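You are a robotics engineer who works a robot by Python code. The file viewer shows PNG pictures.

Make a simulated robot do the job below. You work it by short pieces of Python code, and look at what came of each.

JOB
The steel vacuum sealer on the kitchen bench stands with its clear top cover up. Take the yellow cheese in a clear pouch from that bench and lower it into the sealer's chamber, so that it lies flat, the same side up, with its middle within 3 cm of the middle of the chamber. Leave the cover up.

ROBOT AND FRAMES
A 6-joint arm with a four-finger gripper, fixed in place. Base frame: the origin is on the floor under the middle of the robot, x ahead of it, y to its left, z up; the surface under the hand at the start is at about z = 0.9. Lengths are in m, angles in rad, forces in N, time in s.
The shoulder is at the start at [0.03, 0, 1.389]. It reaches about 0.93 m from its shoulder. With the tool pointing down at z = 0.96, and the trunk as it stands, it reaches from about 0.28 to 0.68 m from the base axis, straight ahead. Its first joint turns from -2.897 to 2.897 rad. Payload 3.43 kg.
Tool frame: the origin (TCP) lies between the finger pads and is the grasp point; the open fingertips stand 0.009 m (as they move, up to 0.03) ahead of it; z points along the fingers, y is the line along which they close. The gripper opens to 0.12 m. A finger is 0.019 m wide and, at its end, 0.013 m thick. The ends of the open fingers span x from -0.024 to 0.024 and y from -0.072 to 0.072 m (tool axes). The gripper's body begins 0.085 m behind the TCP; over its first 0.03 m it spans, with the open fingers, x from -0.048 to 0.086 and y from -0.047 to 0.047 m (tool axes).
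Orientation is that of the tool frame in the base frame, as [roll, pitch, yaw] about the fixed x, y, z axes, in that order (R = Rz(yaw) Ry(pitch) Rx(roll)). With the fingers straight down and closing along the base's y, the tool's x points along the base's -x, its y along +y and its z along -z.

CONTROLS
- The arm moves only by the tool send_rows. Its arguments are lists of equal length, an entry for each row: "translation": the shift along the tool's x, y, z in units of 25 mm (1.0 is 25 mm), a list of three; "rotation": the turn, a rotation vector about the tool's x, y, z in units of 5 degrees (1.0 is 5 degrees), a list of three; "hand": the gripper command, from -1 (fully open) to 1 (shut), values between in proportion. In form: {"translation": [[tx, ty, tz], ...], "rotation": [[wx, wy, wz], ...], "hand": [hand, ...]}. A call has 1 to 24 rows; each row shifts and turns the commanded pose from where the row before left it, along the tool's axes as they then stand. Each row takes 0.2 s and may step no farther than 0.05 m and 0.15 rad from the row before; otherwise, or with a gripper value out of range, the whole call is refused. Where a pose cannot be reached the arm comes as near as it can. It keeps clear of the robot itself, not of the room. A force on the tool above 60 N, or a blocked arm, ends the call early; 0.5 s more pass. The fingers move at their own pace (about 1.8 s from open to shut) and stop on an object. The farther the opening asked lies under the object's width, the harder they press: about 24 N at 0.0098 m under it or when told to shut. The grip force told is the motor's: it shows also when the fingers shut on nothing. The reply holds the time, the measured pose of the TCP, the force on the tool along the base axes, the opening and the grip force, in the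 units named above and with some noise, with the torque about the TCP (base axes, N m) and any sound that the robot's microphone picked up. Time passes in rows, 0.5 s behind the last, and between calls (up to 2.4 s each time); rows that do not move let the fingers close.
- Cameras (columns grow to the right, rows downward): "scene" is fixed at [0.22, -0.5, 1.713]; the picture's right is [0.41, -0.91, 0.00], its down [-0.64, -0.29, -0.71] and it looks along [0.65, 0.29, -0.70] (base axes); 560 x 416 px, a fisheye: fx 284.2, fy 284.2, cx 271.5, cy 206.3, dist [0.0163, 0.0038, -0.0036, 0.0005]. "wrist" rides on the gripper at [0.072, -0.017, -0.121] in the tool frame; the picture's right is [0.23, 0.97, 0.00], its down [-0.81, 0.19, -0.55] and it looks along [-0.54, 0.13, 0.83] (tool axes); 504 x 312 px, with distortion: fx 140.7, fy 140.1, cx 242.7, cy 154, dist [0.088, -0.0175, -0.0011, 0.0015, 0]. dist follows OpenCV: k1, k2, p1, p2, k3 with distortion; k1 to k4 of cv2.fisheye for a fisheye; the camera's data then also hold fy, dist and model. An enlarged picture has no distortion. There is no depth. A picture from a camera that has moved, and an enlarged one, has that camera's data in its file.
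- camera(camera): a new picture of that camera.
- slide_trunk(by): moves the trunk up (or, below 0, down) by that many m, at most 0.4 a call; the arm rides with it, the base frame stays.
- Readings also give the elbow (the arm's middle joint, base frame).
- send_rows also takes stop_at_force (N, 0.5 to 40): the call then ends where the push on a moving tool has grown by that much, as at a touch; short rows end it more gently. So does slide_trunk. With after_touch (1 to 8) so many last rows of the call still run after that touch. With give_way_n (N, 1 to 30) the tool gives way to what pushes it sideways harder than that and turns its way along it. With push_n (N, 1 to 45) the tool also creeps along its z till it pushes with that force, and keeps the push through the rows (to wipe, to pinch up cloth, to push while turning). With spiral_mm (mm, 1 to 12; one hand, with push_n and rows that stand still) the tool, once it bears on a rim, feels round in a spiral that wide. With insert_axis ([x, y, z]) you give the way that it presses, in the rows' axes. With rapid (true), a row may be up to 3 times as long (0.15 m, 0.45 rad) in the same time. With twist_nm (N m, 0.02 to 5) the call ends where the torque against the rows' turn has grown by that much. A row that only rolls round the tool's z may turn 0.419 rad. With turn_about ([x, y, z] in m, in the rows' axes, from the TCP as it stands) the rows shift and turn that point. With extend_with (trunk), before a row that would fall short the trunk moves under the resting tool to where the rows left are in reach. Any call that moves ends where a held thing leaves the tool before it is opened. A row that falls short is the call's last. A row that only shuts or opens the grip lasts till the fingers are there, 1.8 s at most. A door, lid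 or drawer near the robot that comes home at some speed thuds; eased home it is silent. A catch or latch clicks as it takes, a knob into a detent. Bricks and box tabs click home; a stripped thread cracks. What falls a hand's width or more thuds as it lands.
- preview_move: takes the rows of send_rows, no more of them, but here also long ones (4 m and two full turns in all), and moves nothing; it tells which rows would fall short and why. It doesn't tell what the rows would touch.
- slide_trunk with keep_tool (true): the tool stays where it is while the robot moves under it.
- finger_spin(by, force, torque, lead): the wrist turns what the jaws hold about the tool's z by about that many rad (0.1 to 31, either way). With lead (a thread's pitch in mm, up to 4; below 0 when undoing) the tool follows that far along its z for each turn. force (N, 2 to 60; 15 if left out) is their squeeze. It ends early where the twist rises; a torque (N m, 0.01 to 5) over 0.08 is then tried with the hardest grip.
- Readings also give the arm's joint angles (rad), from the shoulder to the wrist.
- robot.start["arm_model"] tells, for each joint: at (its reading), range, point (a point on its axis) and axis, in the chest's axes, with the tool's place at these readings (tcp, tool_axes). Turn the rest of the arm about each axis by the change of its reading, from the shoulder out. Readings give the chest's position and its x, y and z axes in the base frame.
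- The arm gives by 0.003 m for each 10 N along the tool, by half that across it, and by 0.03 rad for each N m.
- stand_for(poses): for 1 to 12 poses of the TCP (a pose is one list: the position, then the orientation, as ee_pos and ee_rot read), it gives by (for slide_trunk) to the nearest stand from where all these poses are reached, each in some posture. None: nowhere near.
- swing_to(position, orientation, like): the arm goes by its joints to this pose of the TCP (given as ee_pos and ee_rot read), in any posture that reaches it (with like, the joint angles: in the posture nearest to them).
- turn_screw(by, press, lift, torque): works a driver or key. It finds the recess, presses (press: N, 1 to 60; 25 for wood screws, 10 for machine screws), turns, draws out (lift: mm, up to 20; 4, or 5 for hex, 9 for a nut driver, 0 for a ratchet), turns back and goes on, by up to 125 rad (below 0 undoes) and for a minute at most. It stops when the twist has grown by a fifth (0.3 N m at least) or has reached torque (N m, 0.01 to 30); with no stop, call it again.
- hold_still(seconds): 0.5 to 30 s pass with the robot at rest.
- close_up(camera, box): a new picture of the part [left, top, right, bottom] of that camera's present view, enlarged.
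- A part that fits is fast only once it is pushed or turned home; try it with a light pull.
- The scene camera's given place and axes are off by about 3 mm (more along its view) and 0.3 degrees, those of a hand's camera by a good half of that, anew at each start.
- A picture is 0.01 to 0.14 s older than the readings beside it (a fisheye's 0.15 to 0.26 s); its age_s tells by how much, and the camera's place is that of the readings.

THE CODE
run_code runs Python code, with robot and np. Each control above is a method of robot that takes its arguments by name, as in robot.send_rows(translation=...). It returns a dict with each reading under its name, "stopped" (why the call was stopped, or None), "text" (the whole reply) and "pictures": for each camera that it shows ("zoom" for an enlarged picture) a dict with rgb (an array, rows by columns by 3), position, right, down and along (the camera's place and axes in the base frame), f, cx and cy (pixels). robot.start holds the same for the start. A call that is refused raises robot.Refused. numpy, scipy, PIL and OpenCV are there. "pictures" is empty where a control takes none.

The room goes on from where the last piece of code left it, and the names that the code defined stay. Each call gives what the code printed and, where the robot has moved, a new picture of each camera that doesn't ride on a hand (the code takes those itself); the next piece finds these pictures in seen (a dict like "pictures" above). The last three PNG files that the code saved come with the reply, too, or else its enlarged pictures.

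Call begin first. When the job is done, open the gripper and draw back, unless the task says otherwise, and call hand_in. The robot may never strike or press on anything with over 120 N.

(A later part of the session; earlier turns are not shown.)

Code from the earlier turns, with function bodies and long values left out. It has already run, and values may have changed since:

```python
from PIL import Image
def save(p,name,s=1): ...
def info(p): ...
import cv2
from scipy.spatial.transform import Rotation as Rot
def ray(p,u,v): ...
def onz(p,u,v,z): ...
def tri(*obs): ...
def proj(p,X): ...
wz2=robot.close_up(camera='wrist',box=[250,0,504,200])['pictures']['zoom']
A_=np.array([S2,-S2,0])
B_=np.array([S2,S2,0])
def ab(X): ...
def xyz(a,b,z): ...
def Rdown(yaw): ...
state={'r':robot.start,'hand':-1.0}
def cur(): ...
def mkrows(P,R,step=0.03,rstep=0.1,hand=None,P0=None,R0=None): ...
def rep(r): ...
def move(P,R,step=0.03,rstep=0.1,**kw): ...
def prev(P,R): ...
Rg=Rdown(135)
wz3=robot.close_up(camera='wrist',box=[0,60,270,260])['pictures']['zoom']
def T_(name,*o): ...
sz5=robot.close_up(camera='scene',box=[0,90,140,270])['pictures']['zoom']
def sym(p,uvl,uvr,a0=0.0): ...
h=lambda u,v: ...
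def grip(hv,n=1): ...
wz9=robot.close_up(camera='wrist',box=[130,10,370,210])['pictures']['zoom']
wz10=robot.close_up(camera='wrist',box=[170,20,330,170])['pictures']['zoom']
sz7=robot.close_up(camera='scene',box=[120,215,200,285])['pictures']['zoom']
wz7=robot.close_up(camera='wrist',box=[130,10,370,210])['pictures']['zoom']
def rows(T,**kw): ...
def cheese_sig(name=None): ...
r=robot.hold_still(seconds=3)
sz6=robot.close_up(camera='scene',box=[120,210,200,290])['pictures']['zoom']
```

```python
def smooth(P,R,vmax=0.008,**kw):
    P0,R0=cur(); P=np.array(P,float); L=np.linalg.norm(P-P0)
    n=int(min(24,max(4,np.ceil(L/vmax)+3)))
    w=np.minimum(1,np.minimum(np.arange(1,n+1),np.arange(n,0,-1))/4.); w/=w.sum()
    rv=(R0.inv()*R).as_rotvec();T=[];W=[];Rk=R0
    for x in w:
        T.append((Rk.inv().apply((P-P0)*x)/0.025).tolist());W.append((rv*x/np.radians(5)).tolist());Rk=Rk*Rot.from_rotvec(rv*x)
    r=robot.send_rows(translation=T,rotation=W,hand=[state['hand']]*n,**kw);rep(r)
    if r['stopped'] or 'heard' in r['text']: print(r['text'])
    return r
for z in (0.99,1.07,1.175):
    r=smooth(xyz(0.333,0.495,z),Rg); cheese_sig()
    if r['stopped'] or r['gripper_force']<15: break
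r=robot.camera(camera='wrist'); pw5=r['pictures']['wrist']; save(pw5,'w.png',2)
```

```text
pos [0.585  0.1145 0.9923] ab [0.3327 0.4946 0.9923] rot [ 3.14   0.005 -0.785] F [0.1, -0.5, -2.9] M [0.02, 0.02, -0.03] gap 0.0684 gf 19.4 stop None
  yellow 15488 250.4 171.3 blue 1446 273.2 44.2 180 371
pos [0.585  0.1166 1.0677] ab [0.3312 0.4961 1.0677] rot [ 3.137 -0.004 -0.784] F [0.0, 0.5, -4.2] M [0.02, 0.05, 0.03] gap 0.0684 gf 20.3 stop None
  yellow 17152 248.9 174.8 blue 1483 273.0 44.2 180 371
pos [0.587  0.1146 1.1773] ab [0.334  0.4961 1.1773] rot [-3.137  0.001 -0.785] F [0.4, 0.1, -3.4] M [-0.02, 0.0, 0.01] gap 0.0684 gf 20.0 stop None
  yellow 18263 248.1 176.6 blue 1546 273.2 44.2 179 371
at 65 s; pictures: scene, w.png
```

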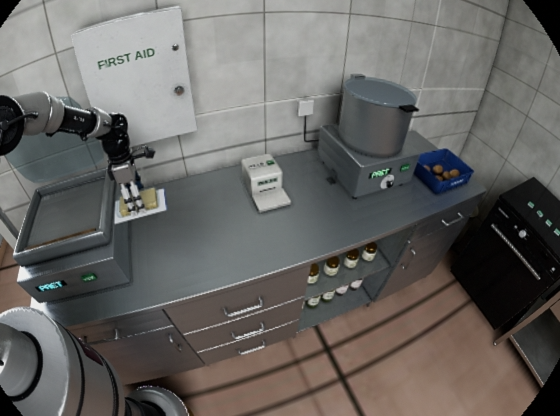

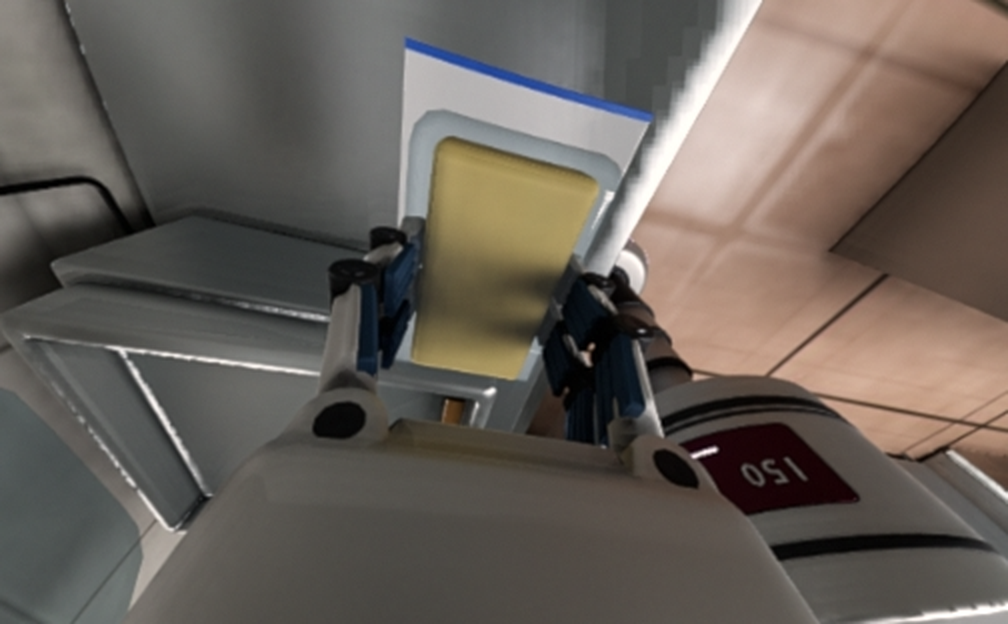

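```python
for a,b in ((0.17,0.55),(0.0,0.59)):
    r=smooth(xyz(a,b,1.175),Rg,vmax=0.009); cheese_sig()
    pp=robot.camera(camera='wrist')['pictures']['wrist']
    if a>0.1: pw6=pp; save(pp,'w6.png',2)
    else: pw7=pp; save(pp,'w7.png',2)
    if r['stopped'] or r['gripper_force']<15: break
sz8=robot.close_up(camera='scene',box=[0,90,140,270])['pictures']['zoom']; save(sz8,'sz8.png',2)
```

```text
pos [0.5079 0.2699 1.1749] ab [0.1683 0.55   1.1749] rot [-3.137 -0.001 -0.785] F [-0.8, -0.2, -2.6] M [-0.02, -0.01, -0.01] gap 0.0684 gf 20.1 stop None
  yellow 18063 248.6 175.4 blue 1542 273.4 44.2 179 371
pos [0.4177 0.4156 1.1742] ab [0.0015 0.5892 1.1742] rot [ 3.138  0.002 -0.784] F [0.3, 0.3, -3.7] M [-0.02, -0.01, 0.0] gap 0.0684 gf 20.0 stop None
  yellow 16654 251.8 170.5 blue 1543 273.5 44.2 179 371
at 74 s; pictures: scene, w6.png, w7.png, sz8.png
```

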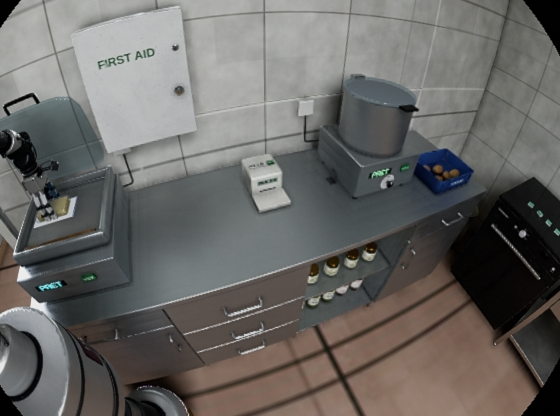

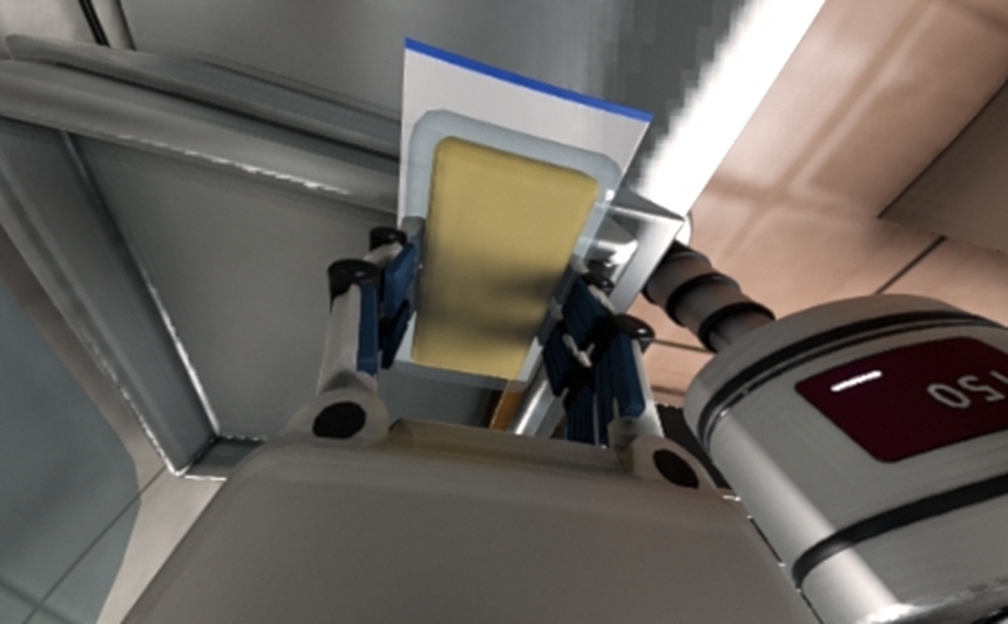

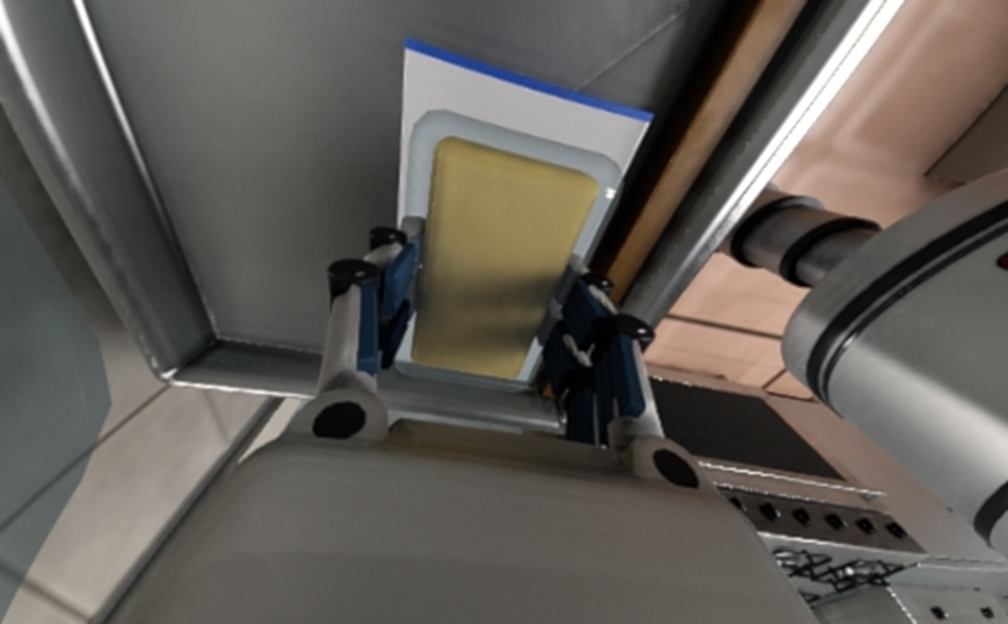

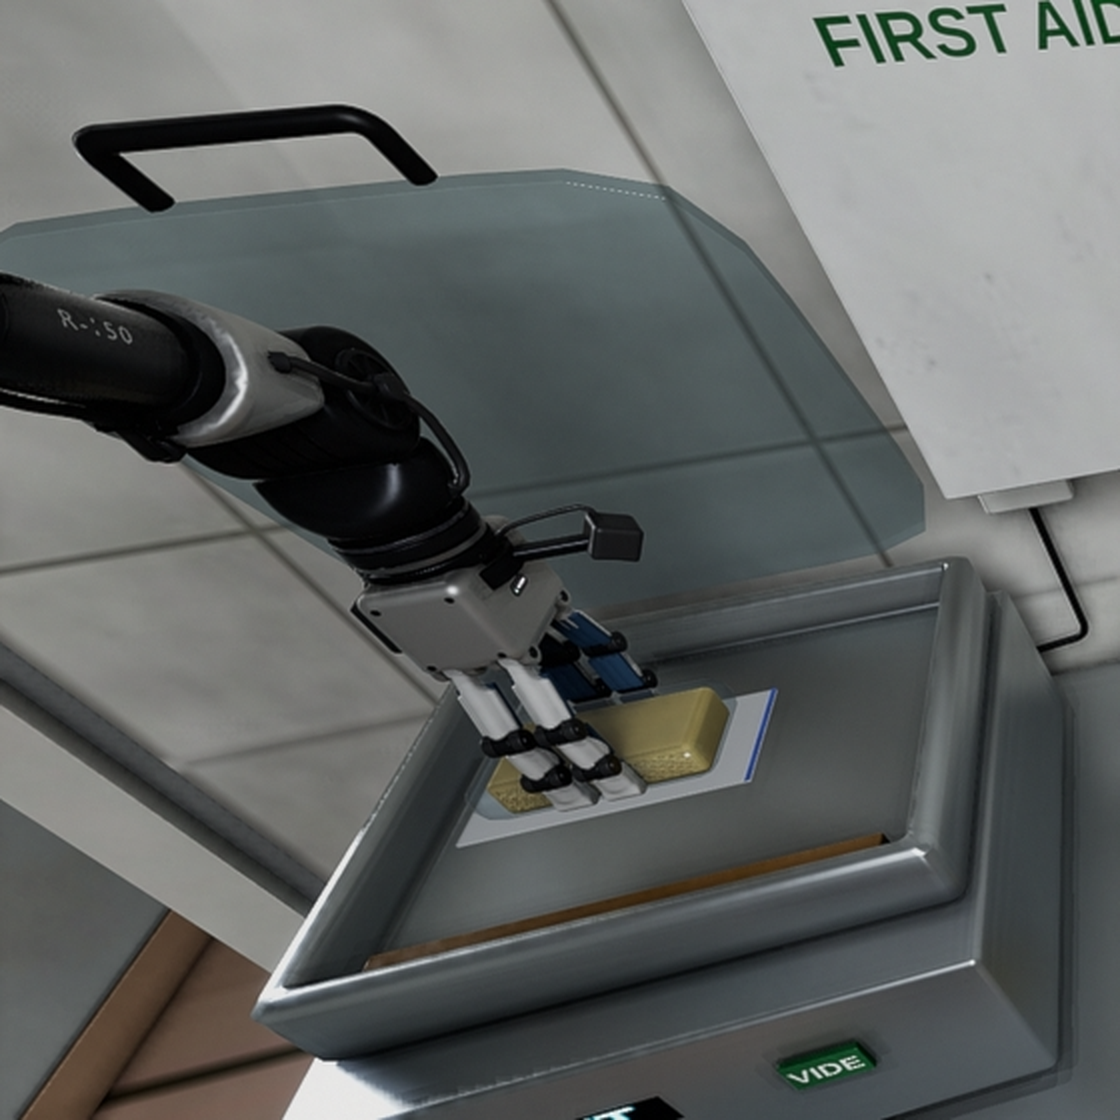

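```python
T_('floor BL',(pw7,*h(218,341)),(pw6,*h(220,436)),(pw5,*h(207,495)),(wz2,402,216))
T_('floor BL + scene',(pw7,*h(218,341)),(pw6,*h(220,436)),(pw5,*h(207,495)),(wz2,402,216),(sz5,*h(524,688)))
T_('rim BL',(pw7,*h(166,377)),(pw6,*h(178,474)),(pw5,*h(172,529)),(wz2,430,226),(sz5,*h(487,651)))
T_('rim BR',(pw5,*h(24,337)),(wz3,*h(220,178)),(sz5,*h(946,565)))
T_('rim FR',(pw5,*h(490,392)),(wz3,*h(742,272)),(wz2,166,158),(sz5,*h(922,850)))
for z in (1.055,1.06,1.065):
    print(z,'back edge',ab(onz(pw7,*h(130,150),z)),ab(onz(pw6,*h(160,320),z)),'left edge',ab(onz(pw7,*h(300,352),z)), 'scene', ab(onz(sz5,*h(524,688),z)))
for z in (1.10,1.11):
    print(z,'rim front',ab(onz(pw7,*h(820,90),z)),'rim back',ab(onz(pw7,*h(30,80),z)),'rim left',ab(onz(pw7,*h(280,394),z)),'rim right',ab(onz(pw6,*h(260,170),z)))
    print('   ',[ab(onz(sz5,*h(*c),z)) for c in [(487,651),(946,565),(922,850),(270,998)]])
```

```text
floor BL [-0.1539  0.8045  1.0838] [0.0005, 0.0022, 0.0018, 0.004]
floor BL + scene [-0.1545  0.8047  1.0827] [0.0002, 0.0015, 0.0015, 0.0047, 0.0029]
rim BL [-0.165   0.8177  1.1188] [0.0005, 0.0018, 0.0021, 0.0023, 0.0058]
rim BR [0.1842 0.8116 1.1193] [0.0026, 0.001, 0.0036]
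rim FR [0.19   0.4578 1.1121] [0.0016, 0.0024, 0.0009, 0.0045]
1.055 back edge [-0.0088  0.8399  1.055 ] [-0.004   0.8411  1.055 ] left edge [-0.1841  0.7543  1.055 ] scene [-0.1802  0.8432  1.055 ]
1.06 back edge [-0.0071  0.835   1.06  ] [0.0011 0.8354 1.06  ] left edge [-0.1787  0.7512  1.06  ] scene [-0.175   0.8353  1.06  ]
1.065 back edge [-0.0053  0.8301  1.065 ] [0.0062 0.8297 1.065 ] left edge [-0.1733  0.7481  1.065 ] scene [-0.1698  0.8273  1.065 ]
1.1 rim front [0.1186 0.4408 1.1   ] rim back [0.03   0.8307 1.1   ] rim left [-0.1977  0.7503  1.1   ] rim right [0.1802 0.6942 1.1   ]
    [array([-0.1782,  0.8392,  1.1   ]), array([0.1761, 0.8373, 1.1   ]), array([0.1886, 0.4669, 1.1   ]), array([-0.1851,  0.4789,  1.1   ])]
1.11 rim front [0.1163 0.4494 1.11  ] rim back [0.0322 0.8191 1.11  ] rim left [-0.1837  0.743   1.11  ] rim right [0.1833 0.6878 1.11  ]
    [array([-0.167 ,  0.8222,  1.11  ]), array([0.1815, 0.8204, 1.11  ]), array([0.1939, 0.4561, 1.11  ]), array([-0.1737,  0.4679,  1.11  ])]
at 74 s; pictures: none, as the robot has not moved
```

```python
r=smooth(xyz(0.010,0.638,1.143),Rg,vmax=0.005,stop_at_force=5); cheese_sig()
pw8=robot.camera(camera='wrist')['pictures']['wrist']; save(pw8,'w8.png',2)
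sz8=robot.close_up(camera='scene',box=[0,90,140,270])['pictures']['zoom']; save(sz8,'sz8.png',2)
```

```text
pos [0.4572 0.4448 1.1428] ab [0.0088 0.6378 1.1428] rot [-3.141  0.    -0.785] F [-0.1, 0.9, -3.4] M [-0.02, 0.01, 0.01] gap 0.0684 gf 20.5 stop None
  yellow 15799 250.7 168.7 blue 1524 273.3 44.1 179 371
at 78 s; pictures: scene, w8.png, sz8.png
```

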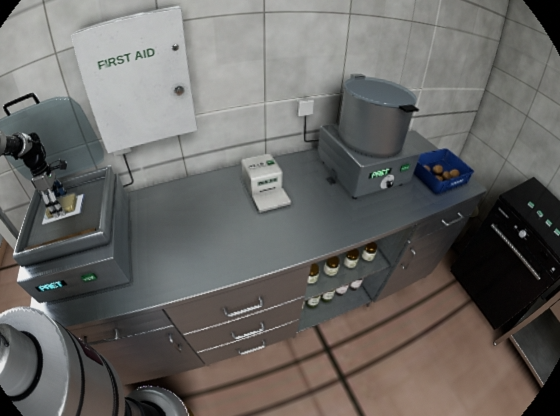

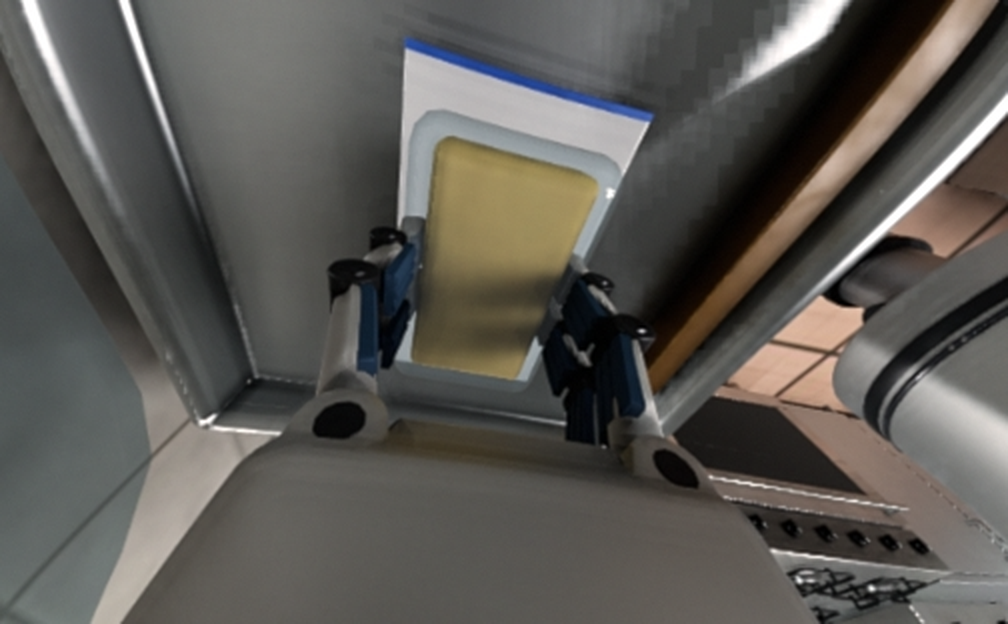

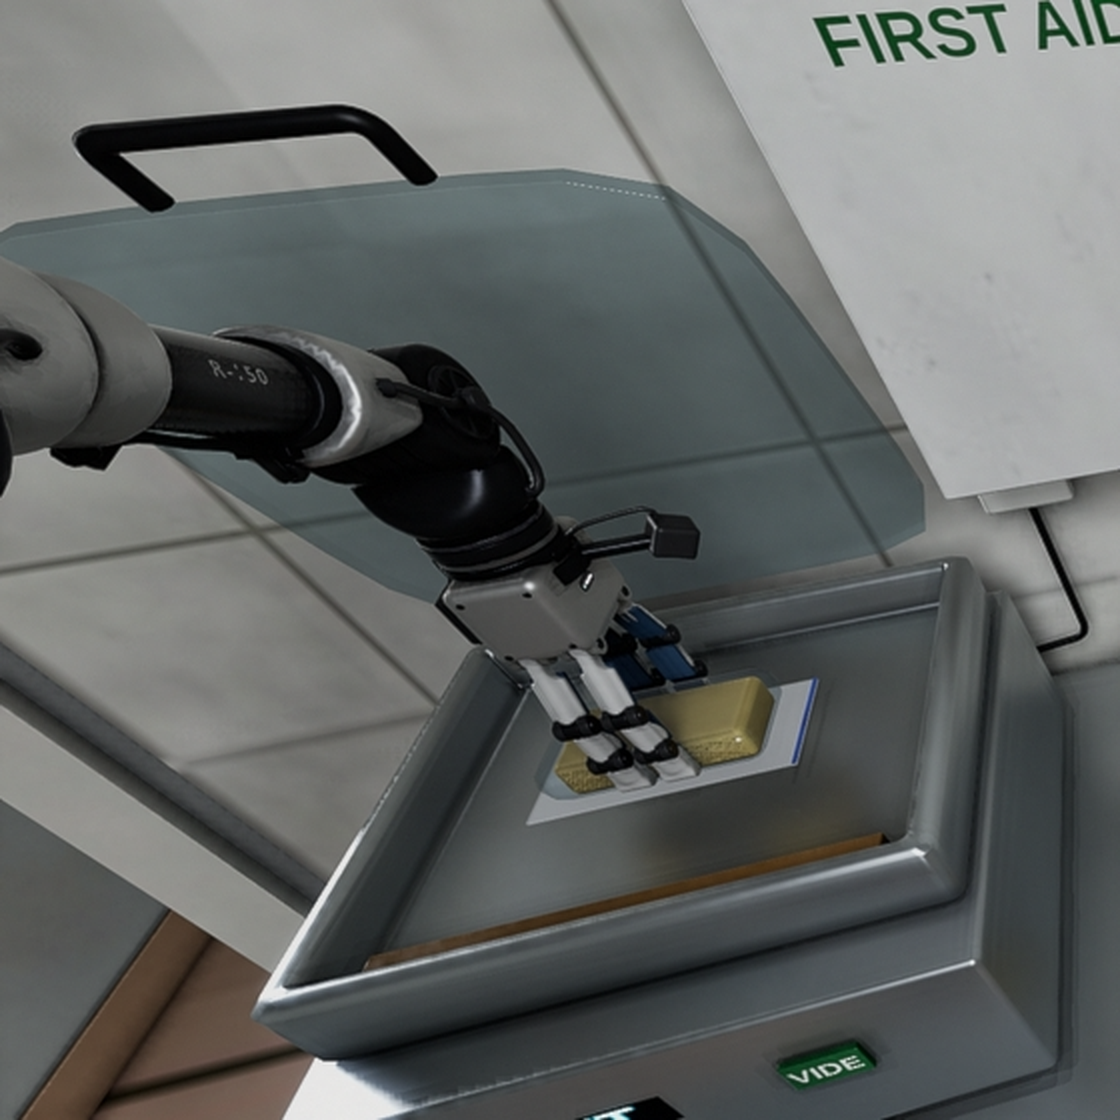

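```python
rows([[0,0,0.08]]*24,stop_at_force=4)
r=robot.hold_still(seconds=1);rep(r); cheese_sig()
pw9=robot.camera(camera='wrist')['pictures']['wrist']; save(pw9,'w9.png',2)
sz9=robot.close_up(camera='scene',box=[10,160,125,265])['pictures']['zoom']; save(sz9,'sz9.png',2)
```

```text
pos [0.4582 0.4432 1.1108] ab [0.0106 0.6374 1.1108] rot [-3.141  0.001 -0.785] F [-0.7, -0.3, -1.3] M [0.02, 0.07, 0.01] gap 0.0684 gf 20.3 stop stopped in row 18: the force on the tool changed by as much as was asked; the commanded pose now lies on the row's line, as far along as the tool got
clock: 81.9
ee_pos: [0.4582, 0.4432, 1.1108]
ee_rot: [-3.141, 0.001, -0.785]
ft_force: [-0.7, -0.3, -1.3]
moment: [0.02, 0.07, 0.01]
finger_gap: 0.0684
gripper_force: 20.3
joint angles: [-0.803, 1.087, 0.0, 1.11, 0.002, 0.944, -1.555]
elbow: [0.2599, 0.2366, 1.5188]
joints allow a turn about the tool's z of: [4.538, -1.396]
trunk travel left (down, up): [-0.3, 0.14]
chest position: [-0.0, 0.0003, 1.389]
chest axes: [[1.0, 0.0, 0.0], [0.0, 1.0, 0.0], [0.0, 0.0, 1.0]]
stopped in row 18: the force on the tool changed by as much as was asked; the commanded pose now lies on the row's line, as far along as the tool got
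pos [0.4583 0.4433 1.1108] ab [0.0106 0.6375 1.1108] rot [-3.141  0.001 -0.785] F [0.3, 0.2, -3.0] M [0.02, 0.05, -0.02] gap 0.0684 gf 19.9 stop None
  yellow 16511 249.1 172.0 blue 1544 273.0 44.0 179 371
at 83 s; pictures: scene, w9.png, sz9.png
```

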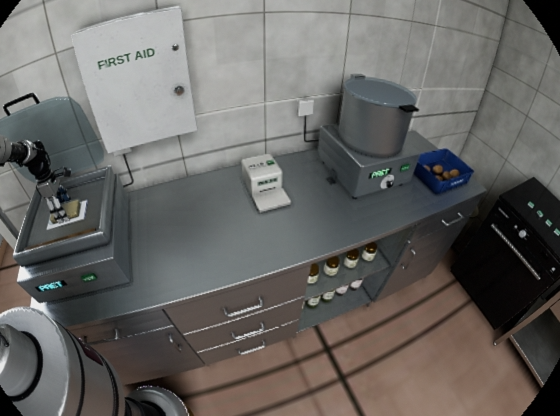

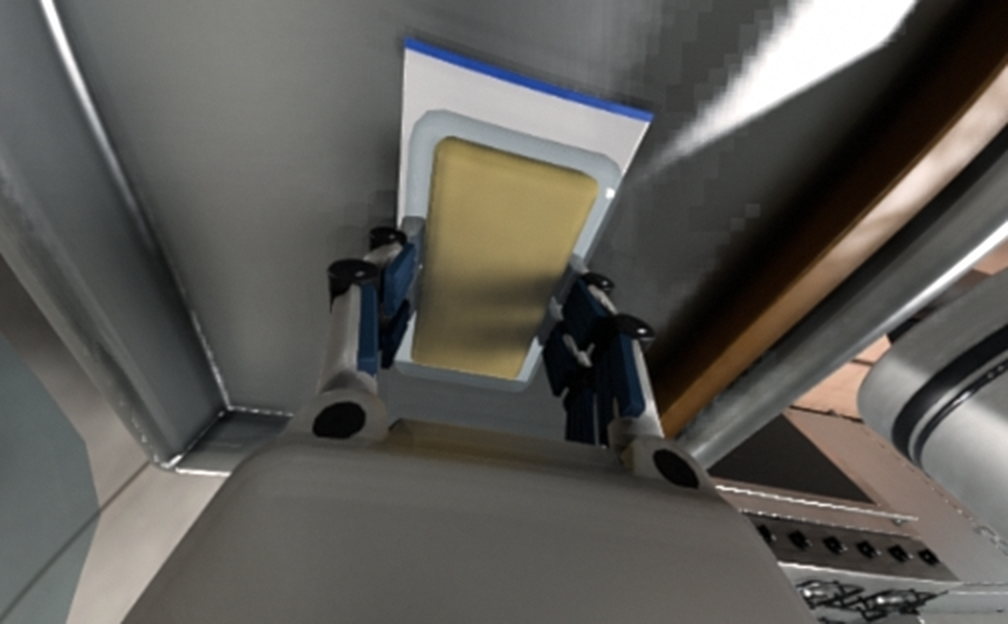

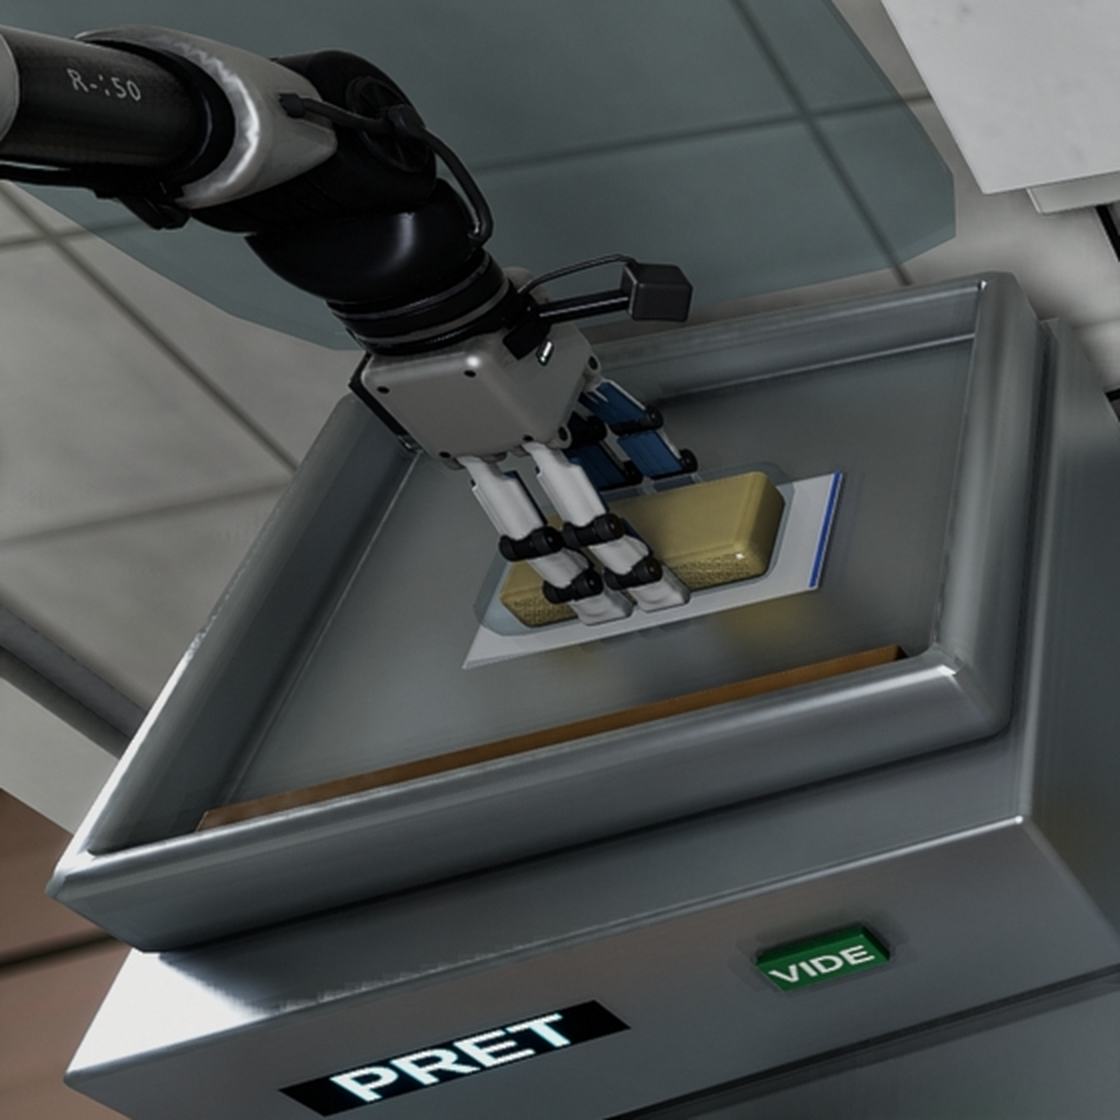

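```python
for i in range(4):
    rows([[0,0,0.04],[0,0,0],[0,0,0]])
    r=robot.hold_still(seconds=0.6);rep(r)
    if r['ft_force'][2]>-0.8: break
```

```text
pos [0.4584 0.4433 1.1109] ab [0.0107 0.6376 1.1109] rot [-3.141  0.001 -0.785] F [-0.2, 0.4, -2.4] M [0.0, 0.01, 0.04] gap 0.0684 gf 19.9 stop None
pos [0.4584 0.4433 1.1109] ab [0.0107 0.6376 1.1109] rot [-3.141  0.001 -0.785] F [-0.4, 0.8, -2.6] M [0.04, 0.02, 0.01] gap 0.0684 gf 20.2 stop None
pos [0.4579 0.4443 1.1127] ab [0.0096 0.638  1.1127] rot [ 3.141  0.    -0.785] F [-0.3, -2.0, 1.7] M [0.12, -0.14, -0.01] gap 0.0689 gf 19.6 stop None
pos [0.4576 0.4445 1.1127] ab [0.0093 0.6379 1.1127] rot [ 3.141  0.    -0.785] F [0.4, -0.5, 0.8] M [0.13, -0.03, 0.04] gap 0.0689 gf 20.6 stop None
at 86 s; pictures: scene
```

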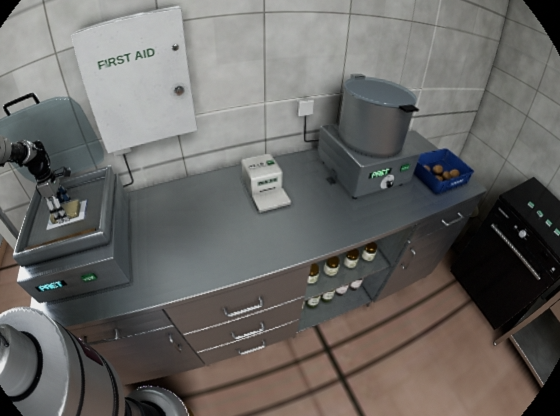

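```python
for g in (0.07,0.085,0.12): grip(1-2*g/0.12,3)
smooth(xyz(0.010,0.637,1.145),Rg,vmax=0.006,stop_at_force=6)
pw10=robot.camera(camera='wrist')['pictures']['wrist']; save(pw10,'w10.png',2)
sz9=robot.close_up(camera='scene',box=[10,160,125,265])['pictures']['zoom']; save(sz9,'sz9.png',2)
```

```text
pos [0.4574 0.4446 1.113 ] ab [0.0091 0.6378 1.113 ] rot [ 3.141  0.001 -0.785] F [0.5, 1.0, 0.2] M [-0.07, 0.1, 0.01] gap 0.0728 gf 4.7 stop None
pos [0.4574 0.4446 1.1129] ab [0.0091 0.6378 1.1129] rot [ 3.141  0.001 -0.785] F [0.3, 0.0, -0.3] M [-0.05, -0.03, -0.02] gap 0.0846 gf 0.1 stop None
pos [0.4574 0.4446 1.1129] ab [0.0091 0.6378 1.1129] rot [ 3.14   0.003 -0.786] F [-0.3, -1.1, 0.2] M [-0.03, 0.0, 0.03] gap 0.1194 gf 0.1 stop None
pos [0.4579 0.4431 1.1434] ab [0.0105 0.6371 1.1434] rot [-3.138 -0.01  -0.784] F [0.1, -1.1, -0.6] M [0.0, 0.0, 0.0] gap 0.1194 gf 0.0 stop None
at 92 s; pictures: scene, w10.png, sz9.png
```

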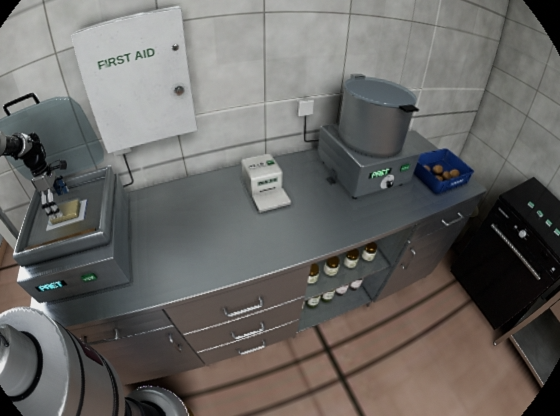

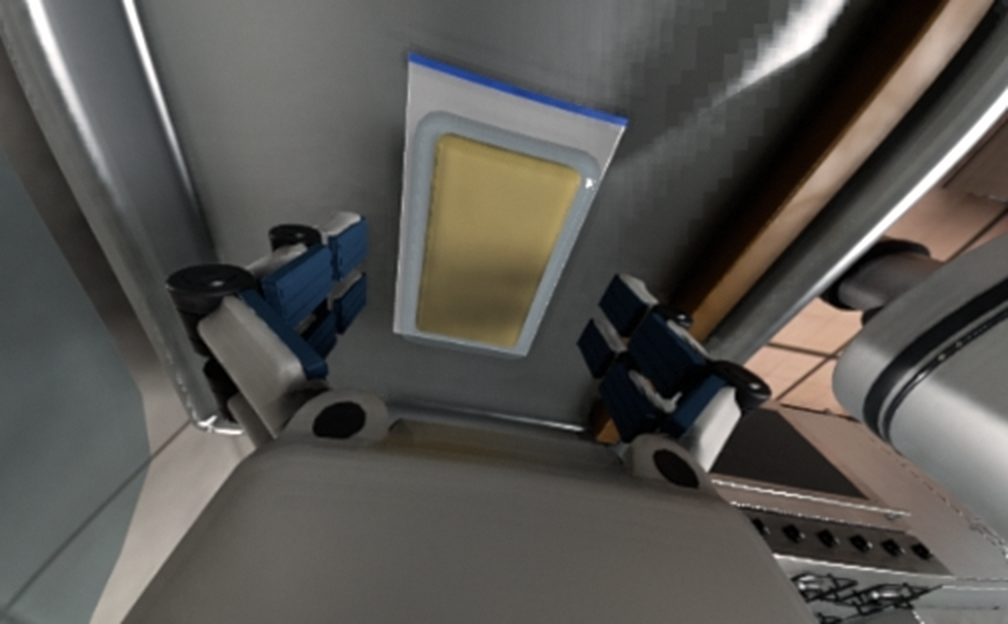

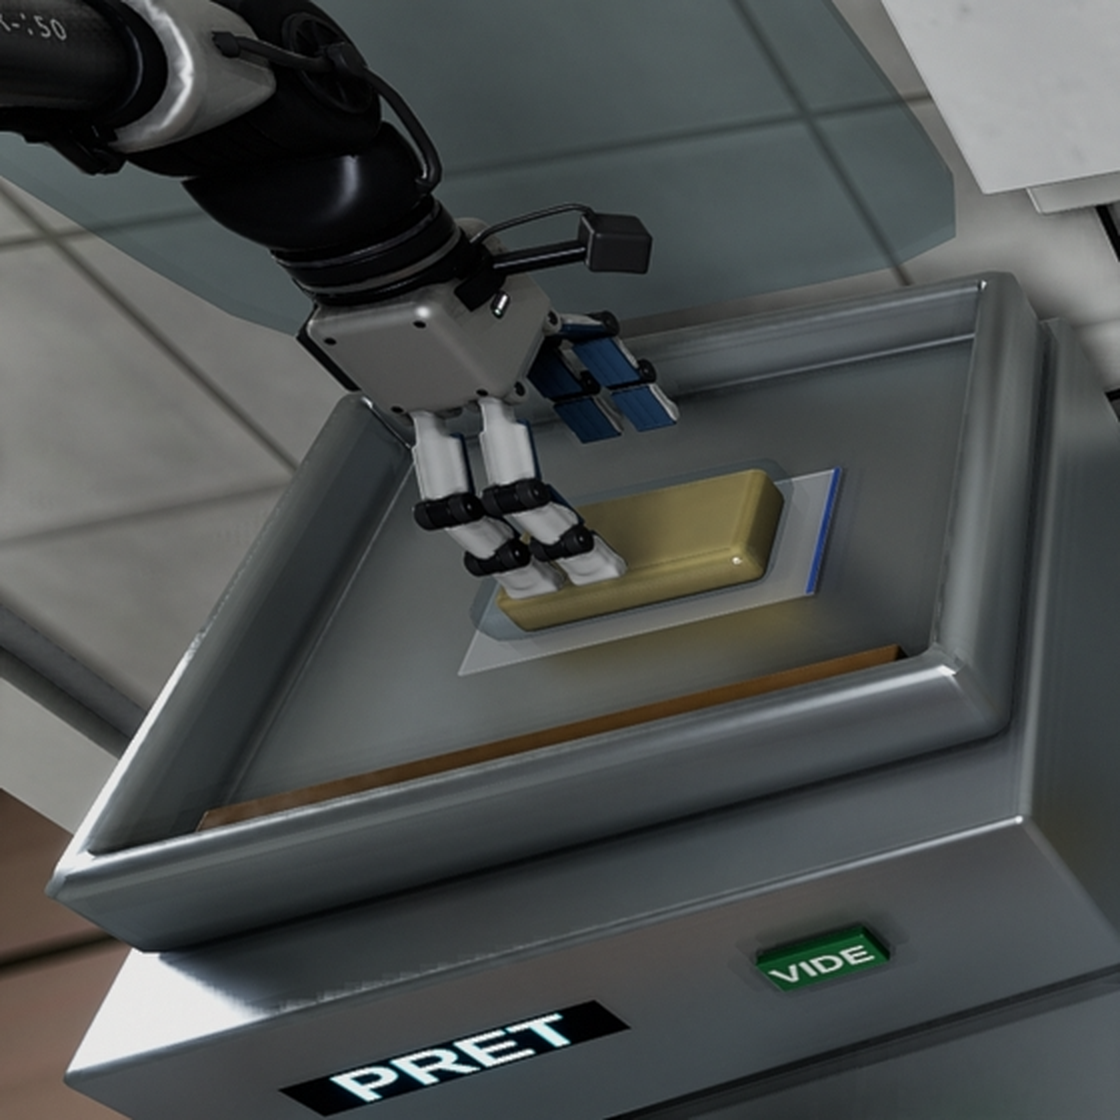

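```python
smooth(xyz(0.010,0.59,1.19),Rg,vmax=0.01,stop_at_force=6)
smooth(xyz(0.12,0.52,1.30),Rg,vmax=0.015)
pw11=robot.camera(camera='wrist')['pictures']['wrist']; save(pw11,'w11.png',2)
smooth(xyz(0.28,0.42,1.33),Rg,vmax=0.02)
sz10=robot.close_up(camera='scene',box=[10,160,125,265])['pictures']['zoom']; save(sz10,'sz10.png',2)
# top-down rectified view of the chamber floor and the rim plane
g=np.linspace(-0.22,0.22,440); aa,bb=np.meshgrid(0.01+g,0.637-g); outs=[]
for z in (1.082,1.115):
    X=aa.reshape(-1,1)*A_+bb.reshape(-1,1)*B_+[0,0,z]
    uv=proj(sz10,X).reshape(440,440,2).astype(np.float32)
    o=cv2.remap(np.ascontiguousarray(sz10['rgb']).astype(np.uint8),uv[...,0],uv[...,1],cv2.INTER_LINEAR); cv2.circle(o,(220,220),30,(255,0,0),1); outs.append(o)
Image.fromarray(np.hstack(outs)).save('top.png')
print([ab(onz(pw10,*h(*c),1.083)) for c in [(410,53),(628,119),(527,356),(394,333)]])
```

```text
pos [0.4245 0.4098 1.1881] ab [0.0104 0.5899 1.1881] rot [-3.139  0.001 -0.787] F [0.0, 0.5, 0.4] M [-0.01, 0.0, 0.0] gap 0.1194 gf 0.1 stop None
pos [0.4547 0.2822 1.302 ] ab [0.122  0.5211 1.302 ] rot [-3.139  0.001 -0.787] F [0.1, 0.9, -0.4] M [0.02, 0.0, 0.0] gap 0.1194 gf 0.1 stop None
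pos [0.4951 0.0989 1.3298] ab [0.2802 0.42   1.3298] rot [ 3.138  0.007 -0.784] F [0.3, 0.0, -0.1] M [0.02, -0.01, -0.01] gap 0.1194 gf 0.0 stop None
[array([0.0949, 0.6939, 1.083 ]), array([0.0951, 0.5822, 1.083 ]), array([-0.0752,  0.5808,  1.083 ]), array([-0.0761,  0.6934,  1.083 ])]
at 101 s; pictures: scene, w11.png, sz10.png, top.png
```

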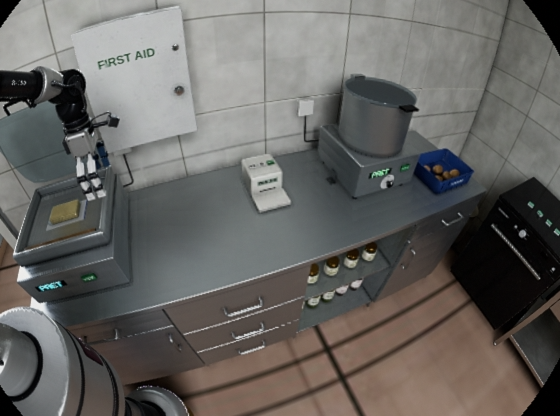

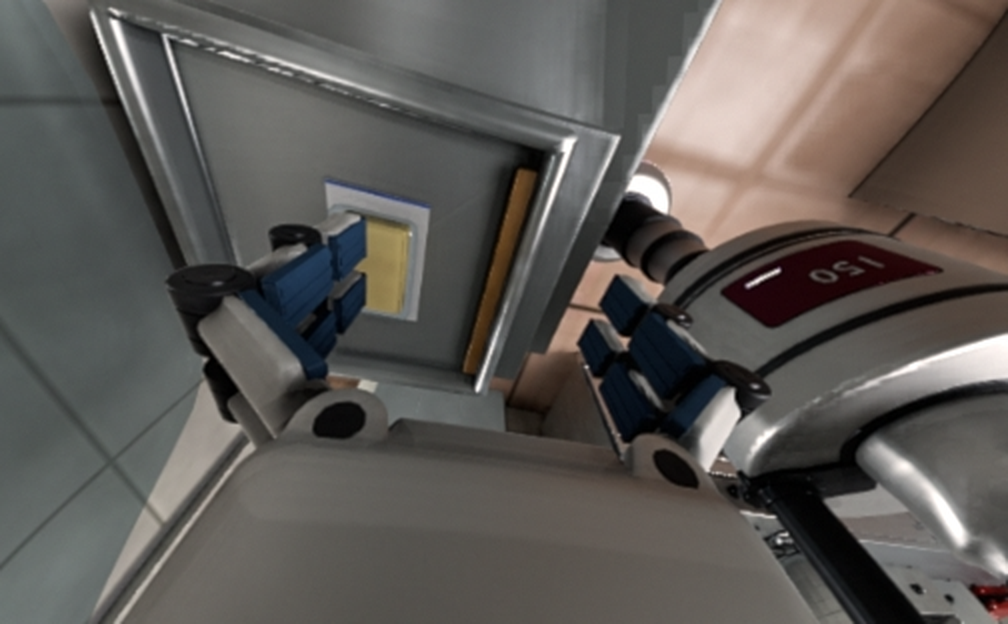

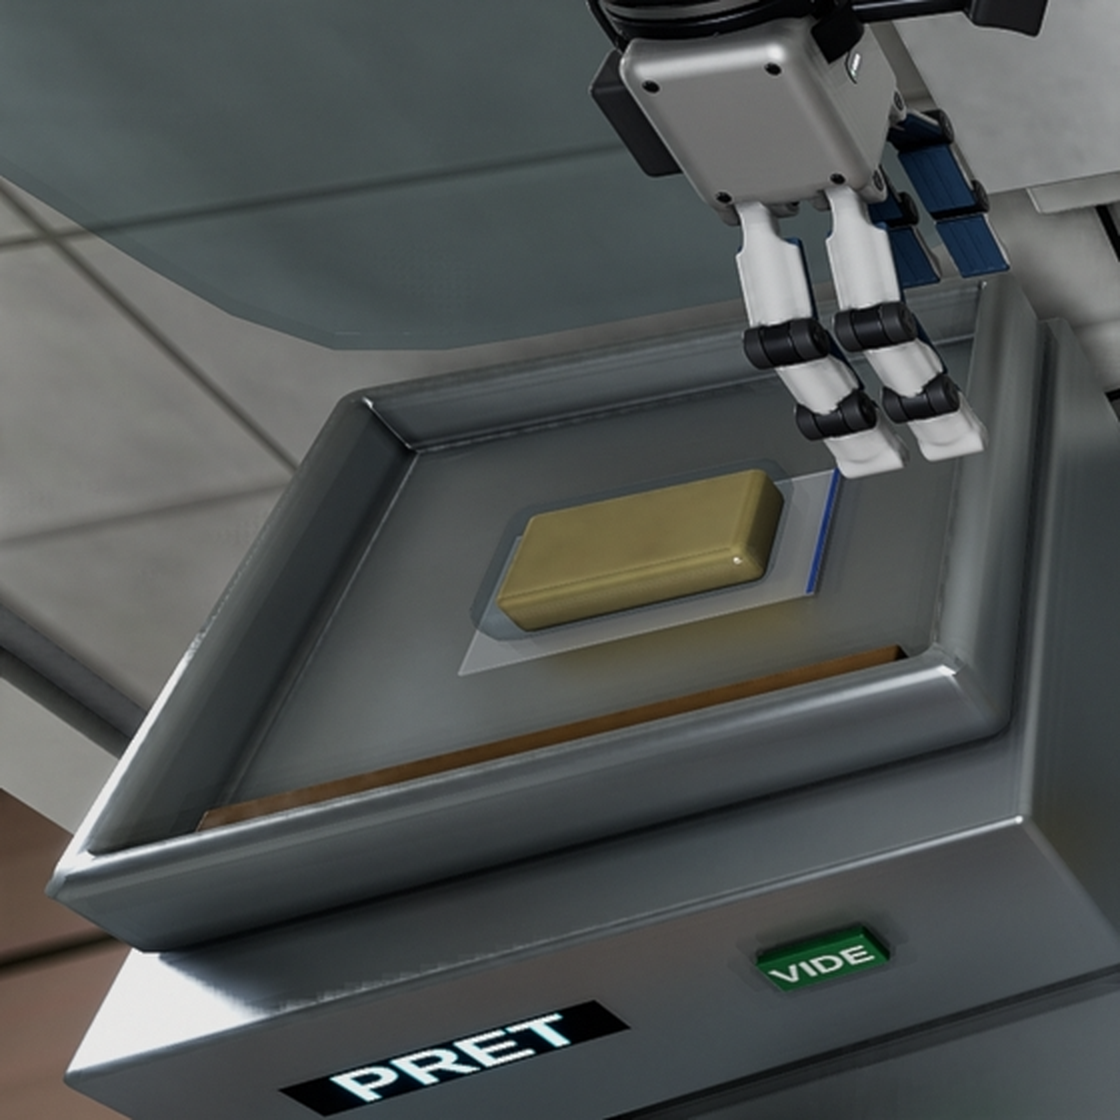

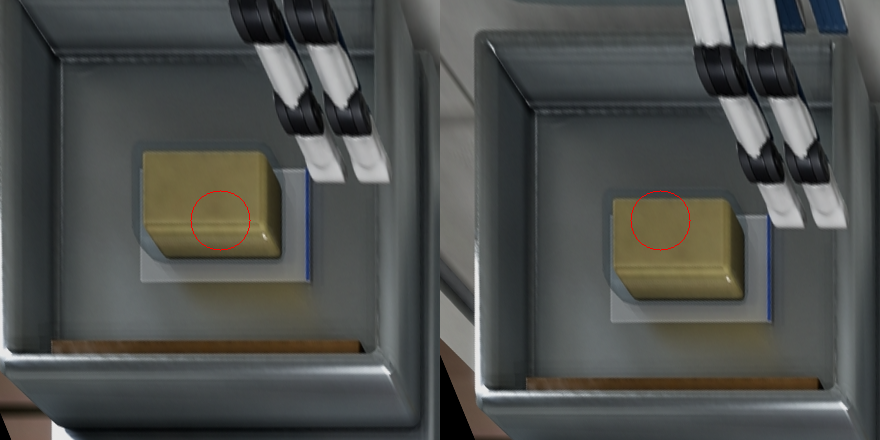

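```python
BR,FL=[ab(onz(pw11,*h(*c),1.115)) for c in [(108,12),(480,390)]]
p1,p2=[ab(onz(pw11,*h(*c),1.083)) for c in [(326,180),(416,321)]]
print(BR,FL,'chamber',(BR+FL)/2,'pouch',(p1+p2)/2,'offset',np.linalg.norm(((BR+FL)-(p1+p2))[:2]/2))
s0=robot.start['pictures']['scene']; s1=robot.camera(camera='scene')['pictures']['scene']
Image.fromarray(np.hstack([s0['rgb'],s1['rgb']]).astype(np.uint8)).save('cmp.png')
```

```text
[0.1812 0.8177 1.115 ] [-0.1633  0.4628  1.115 ] chamber [0.0089 0.6402 1.115 ] pouch [0.0107 0.6368 1.083 ] offset 0.003880758913697387
at 101 s; pictures: cmp.png
```

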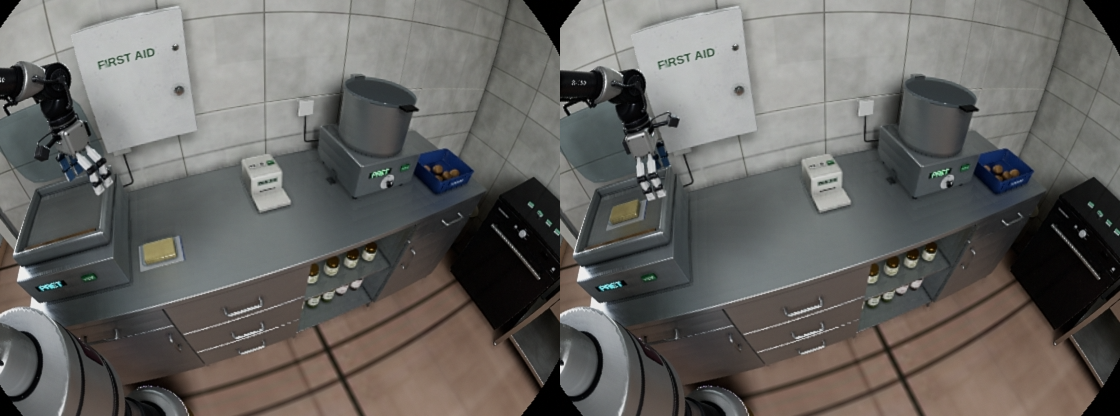

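Request:
hand_in()

```text
Handed in.
```

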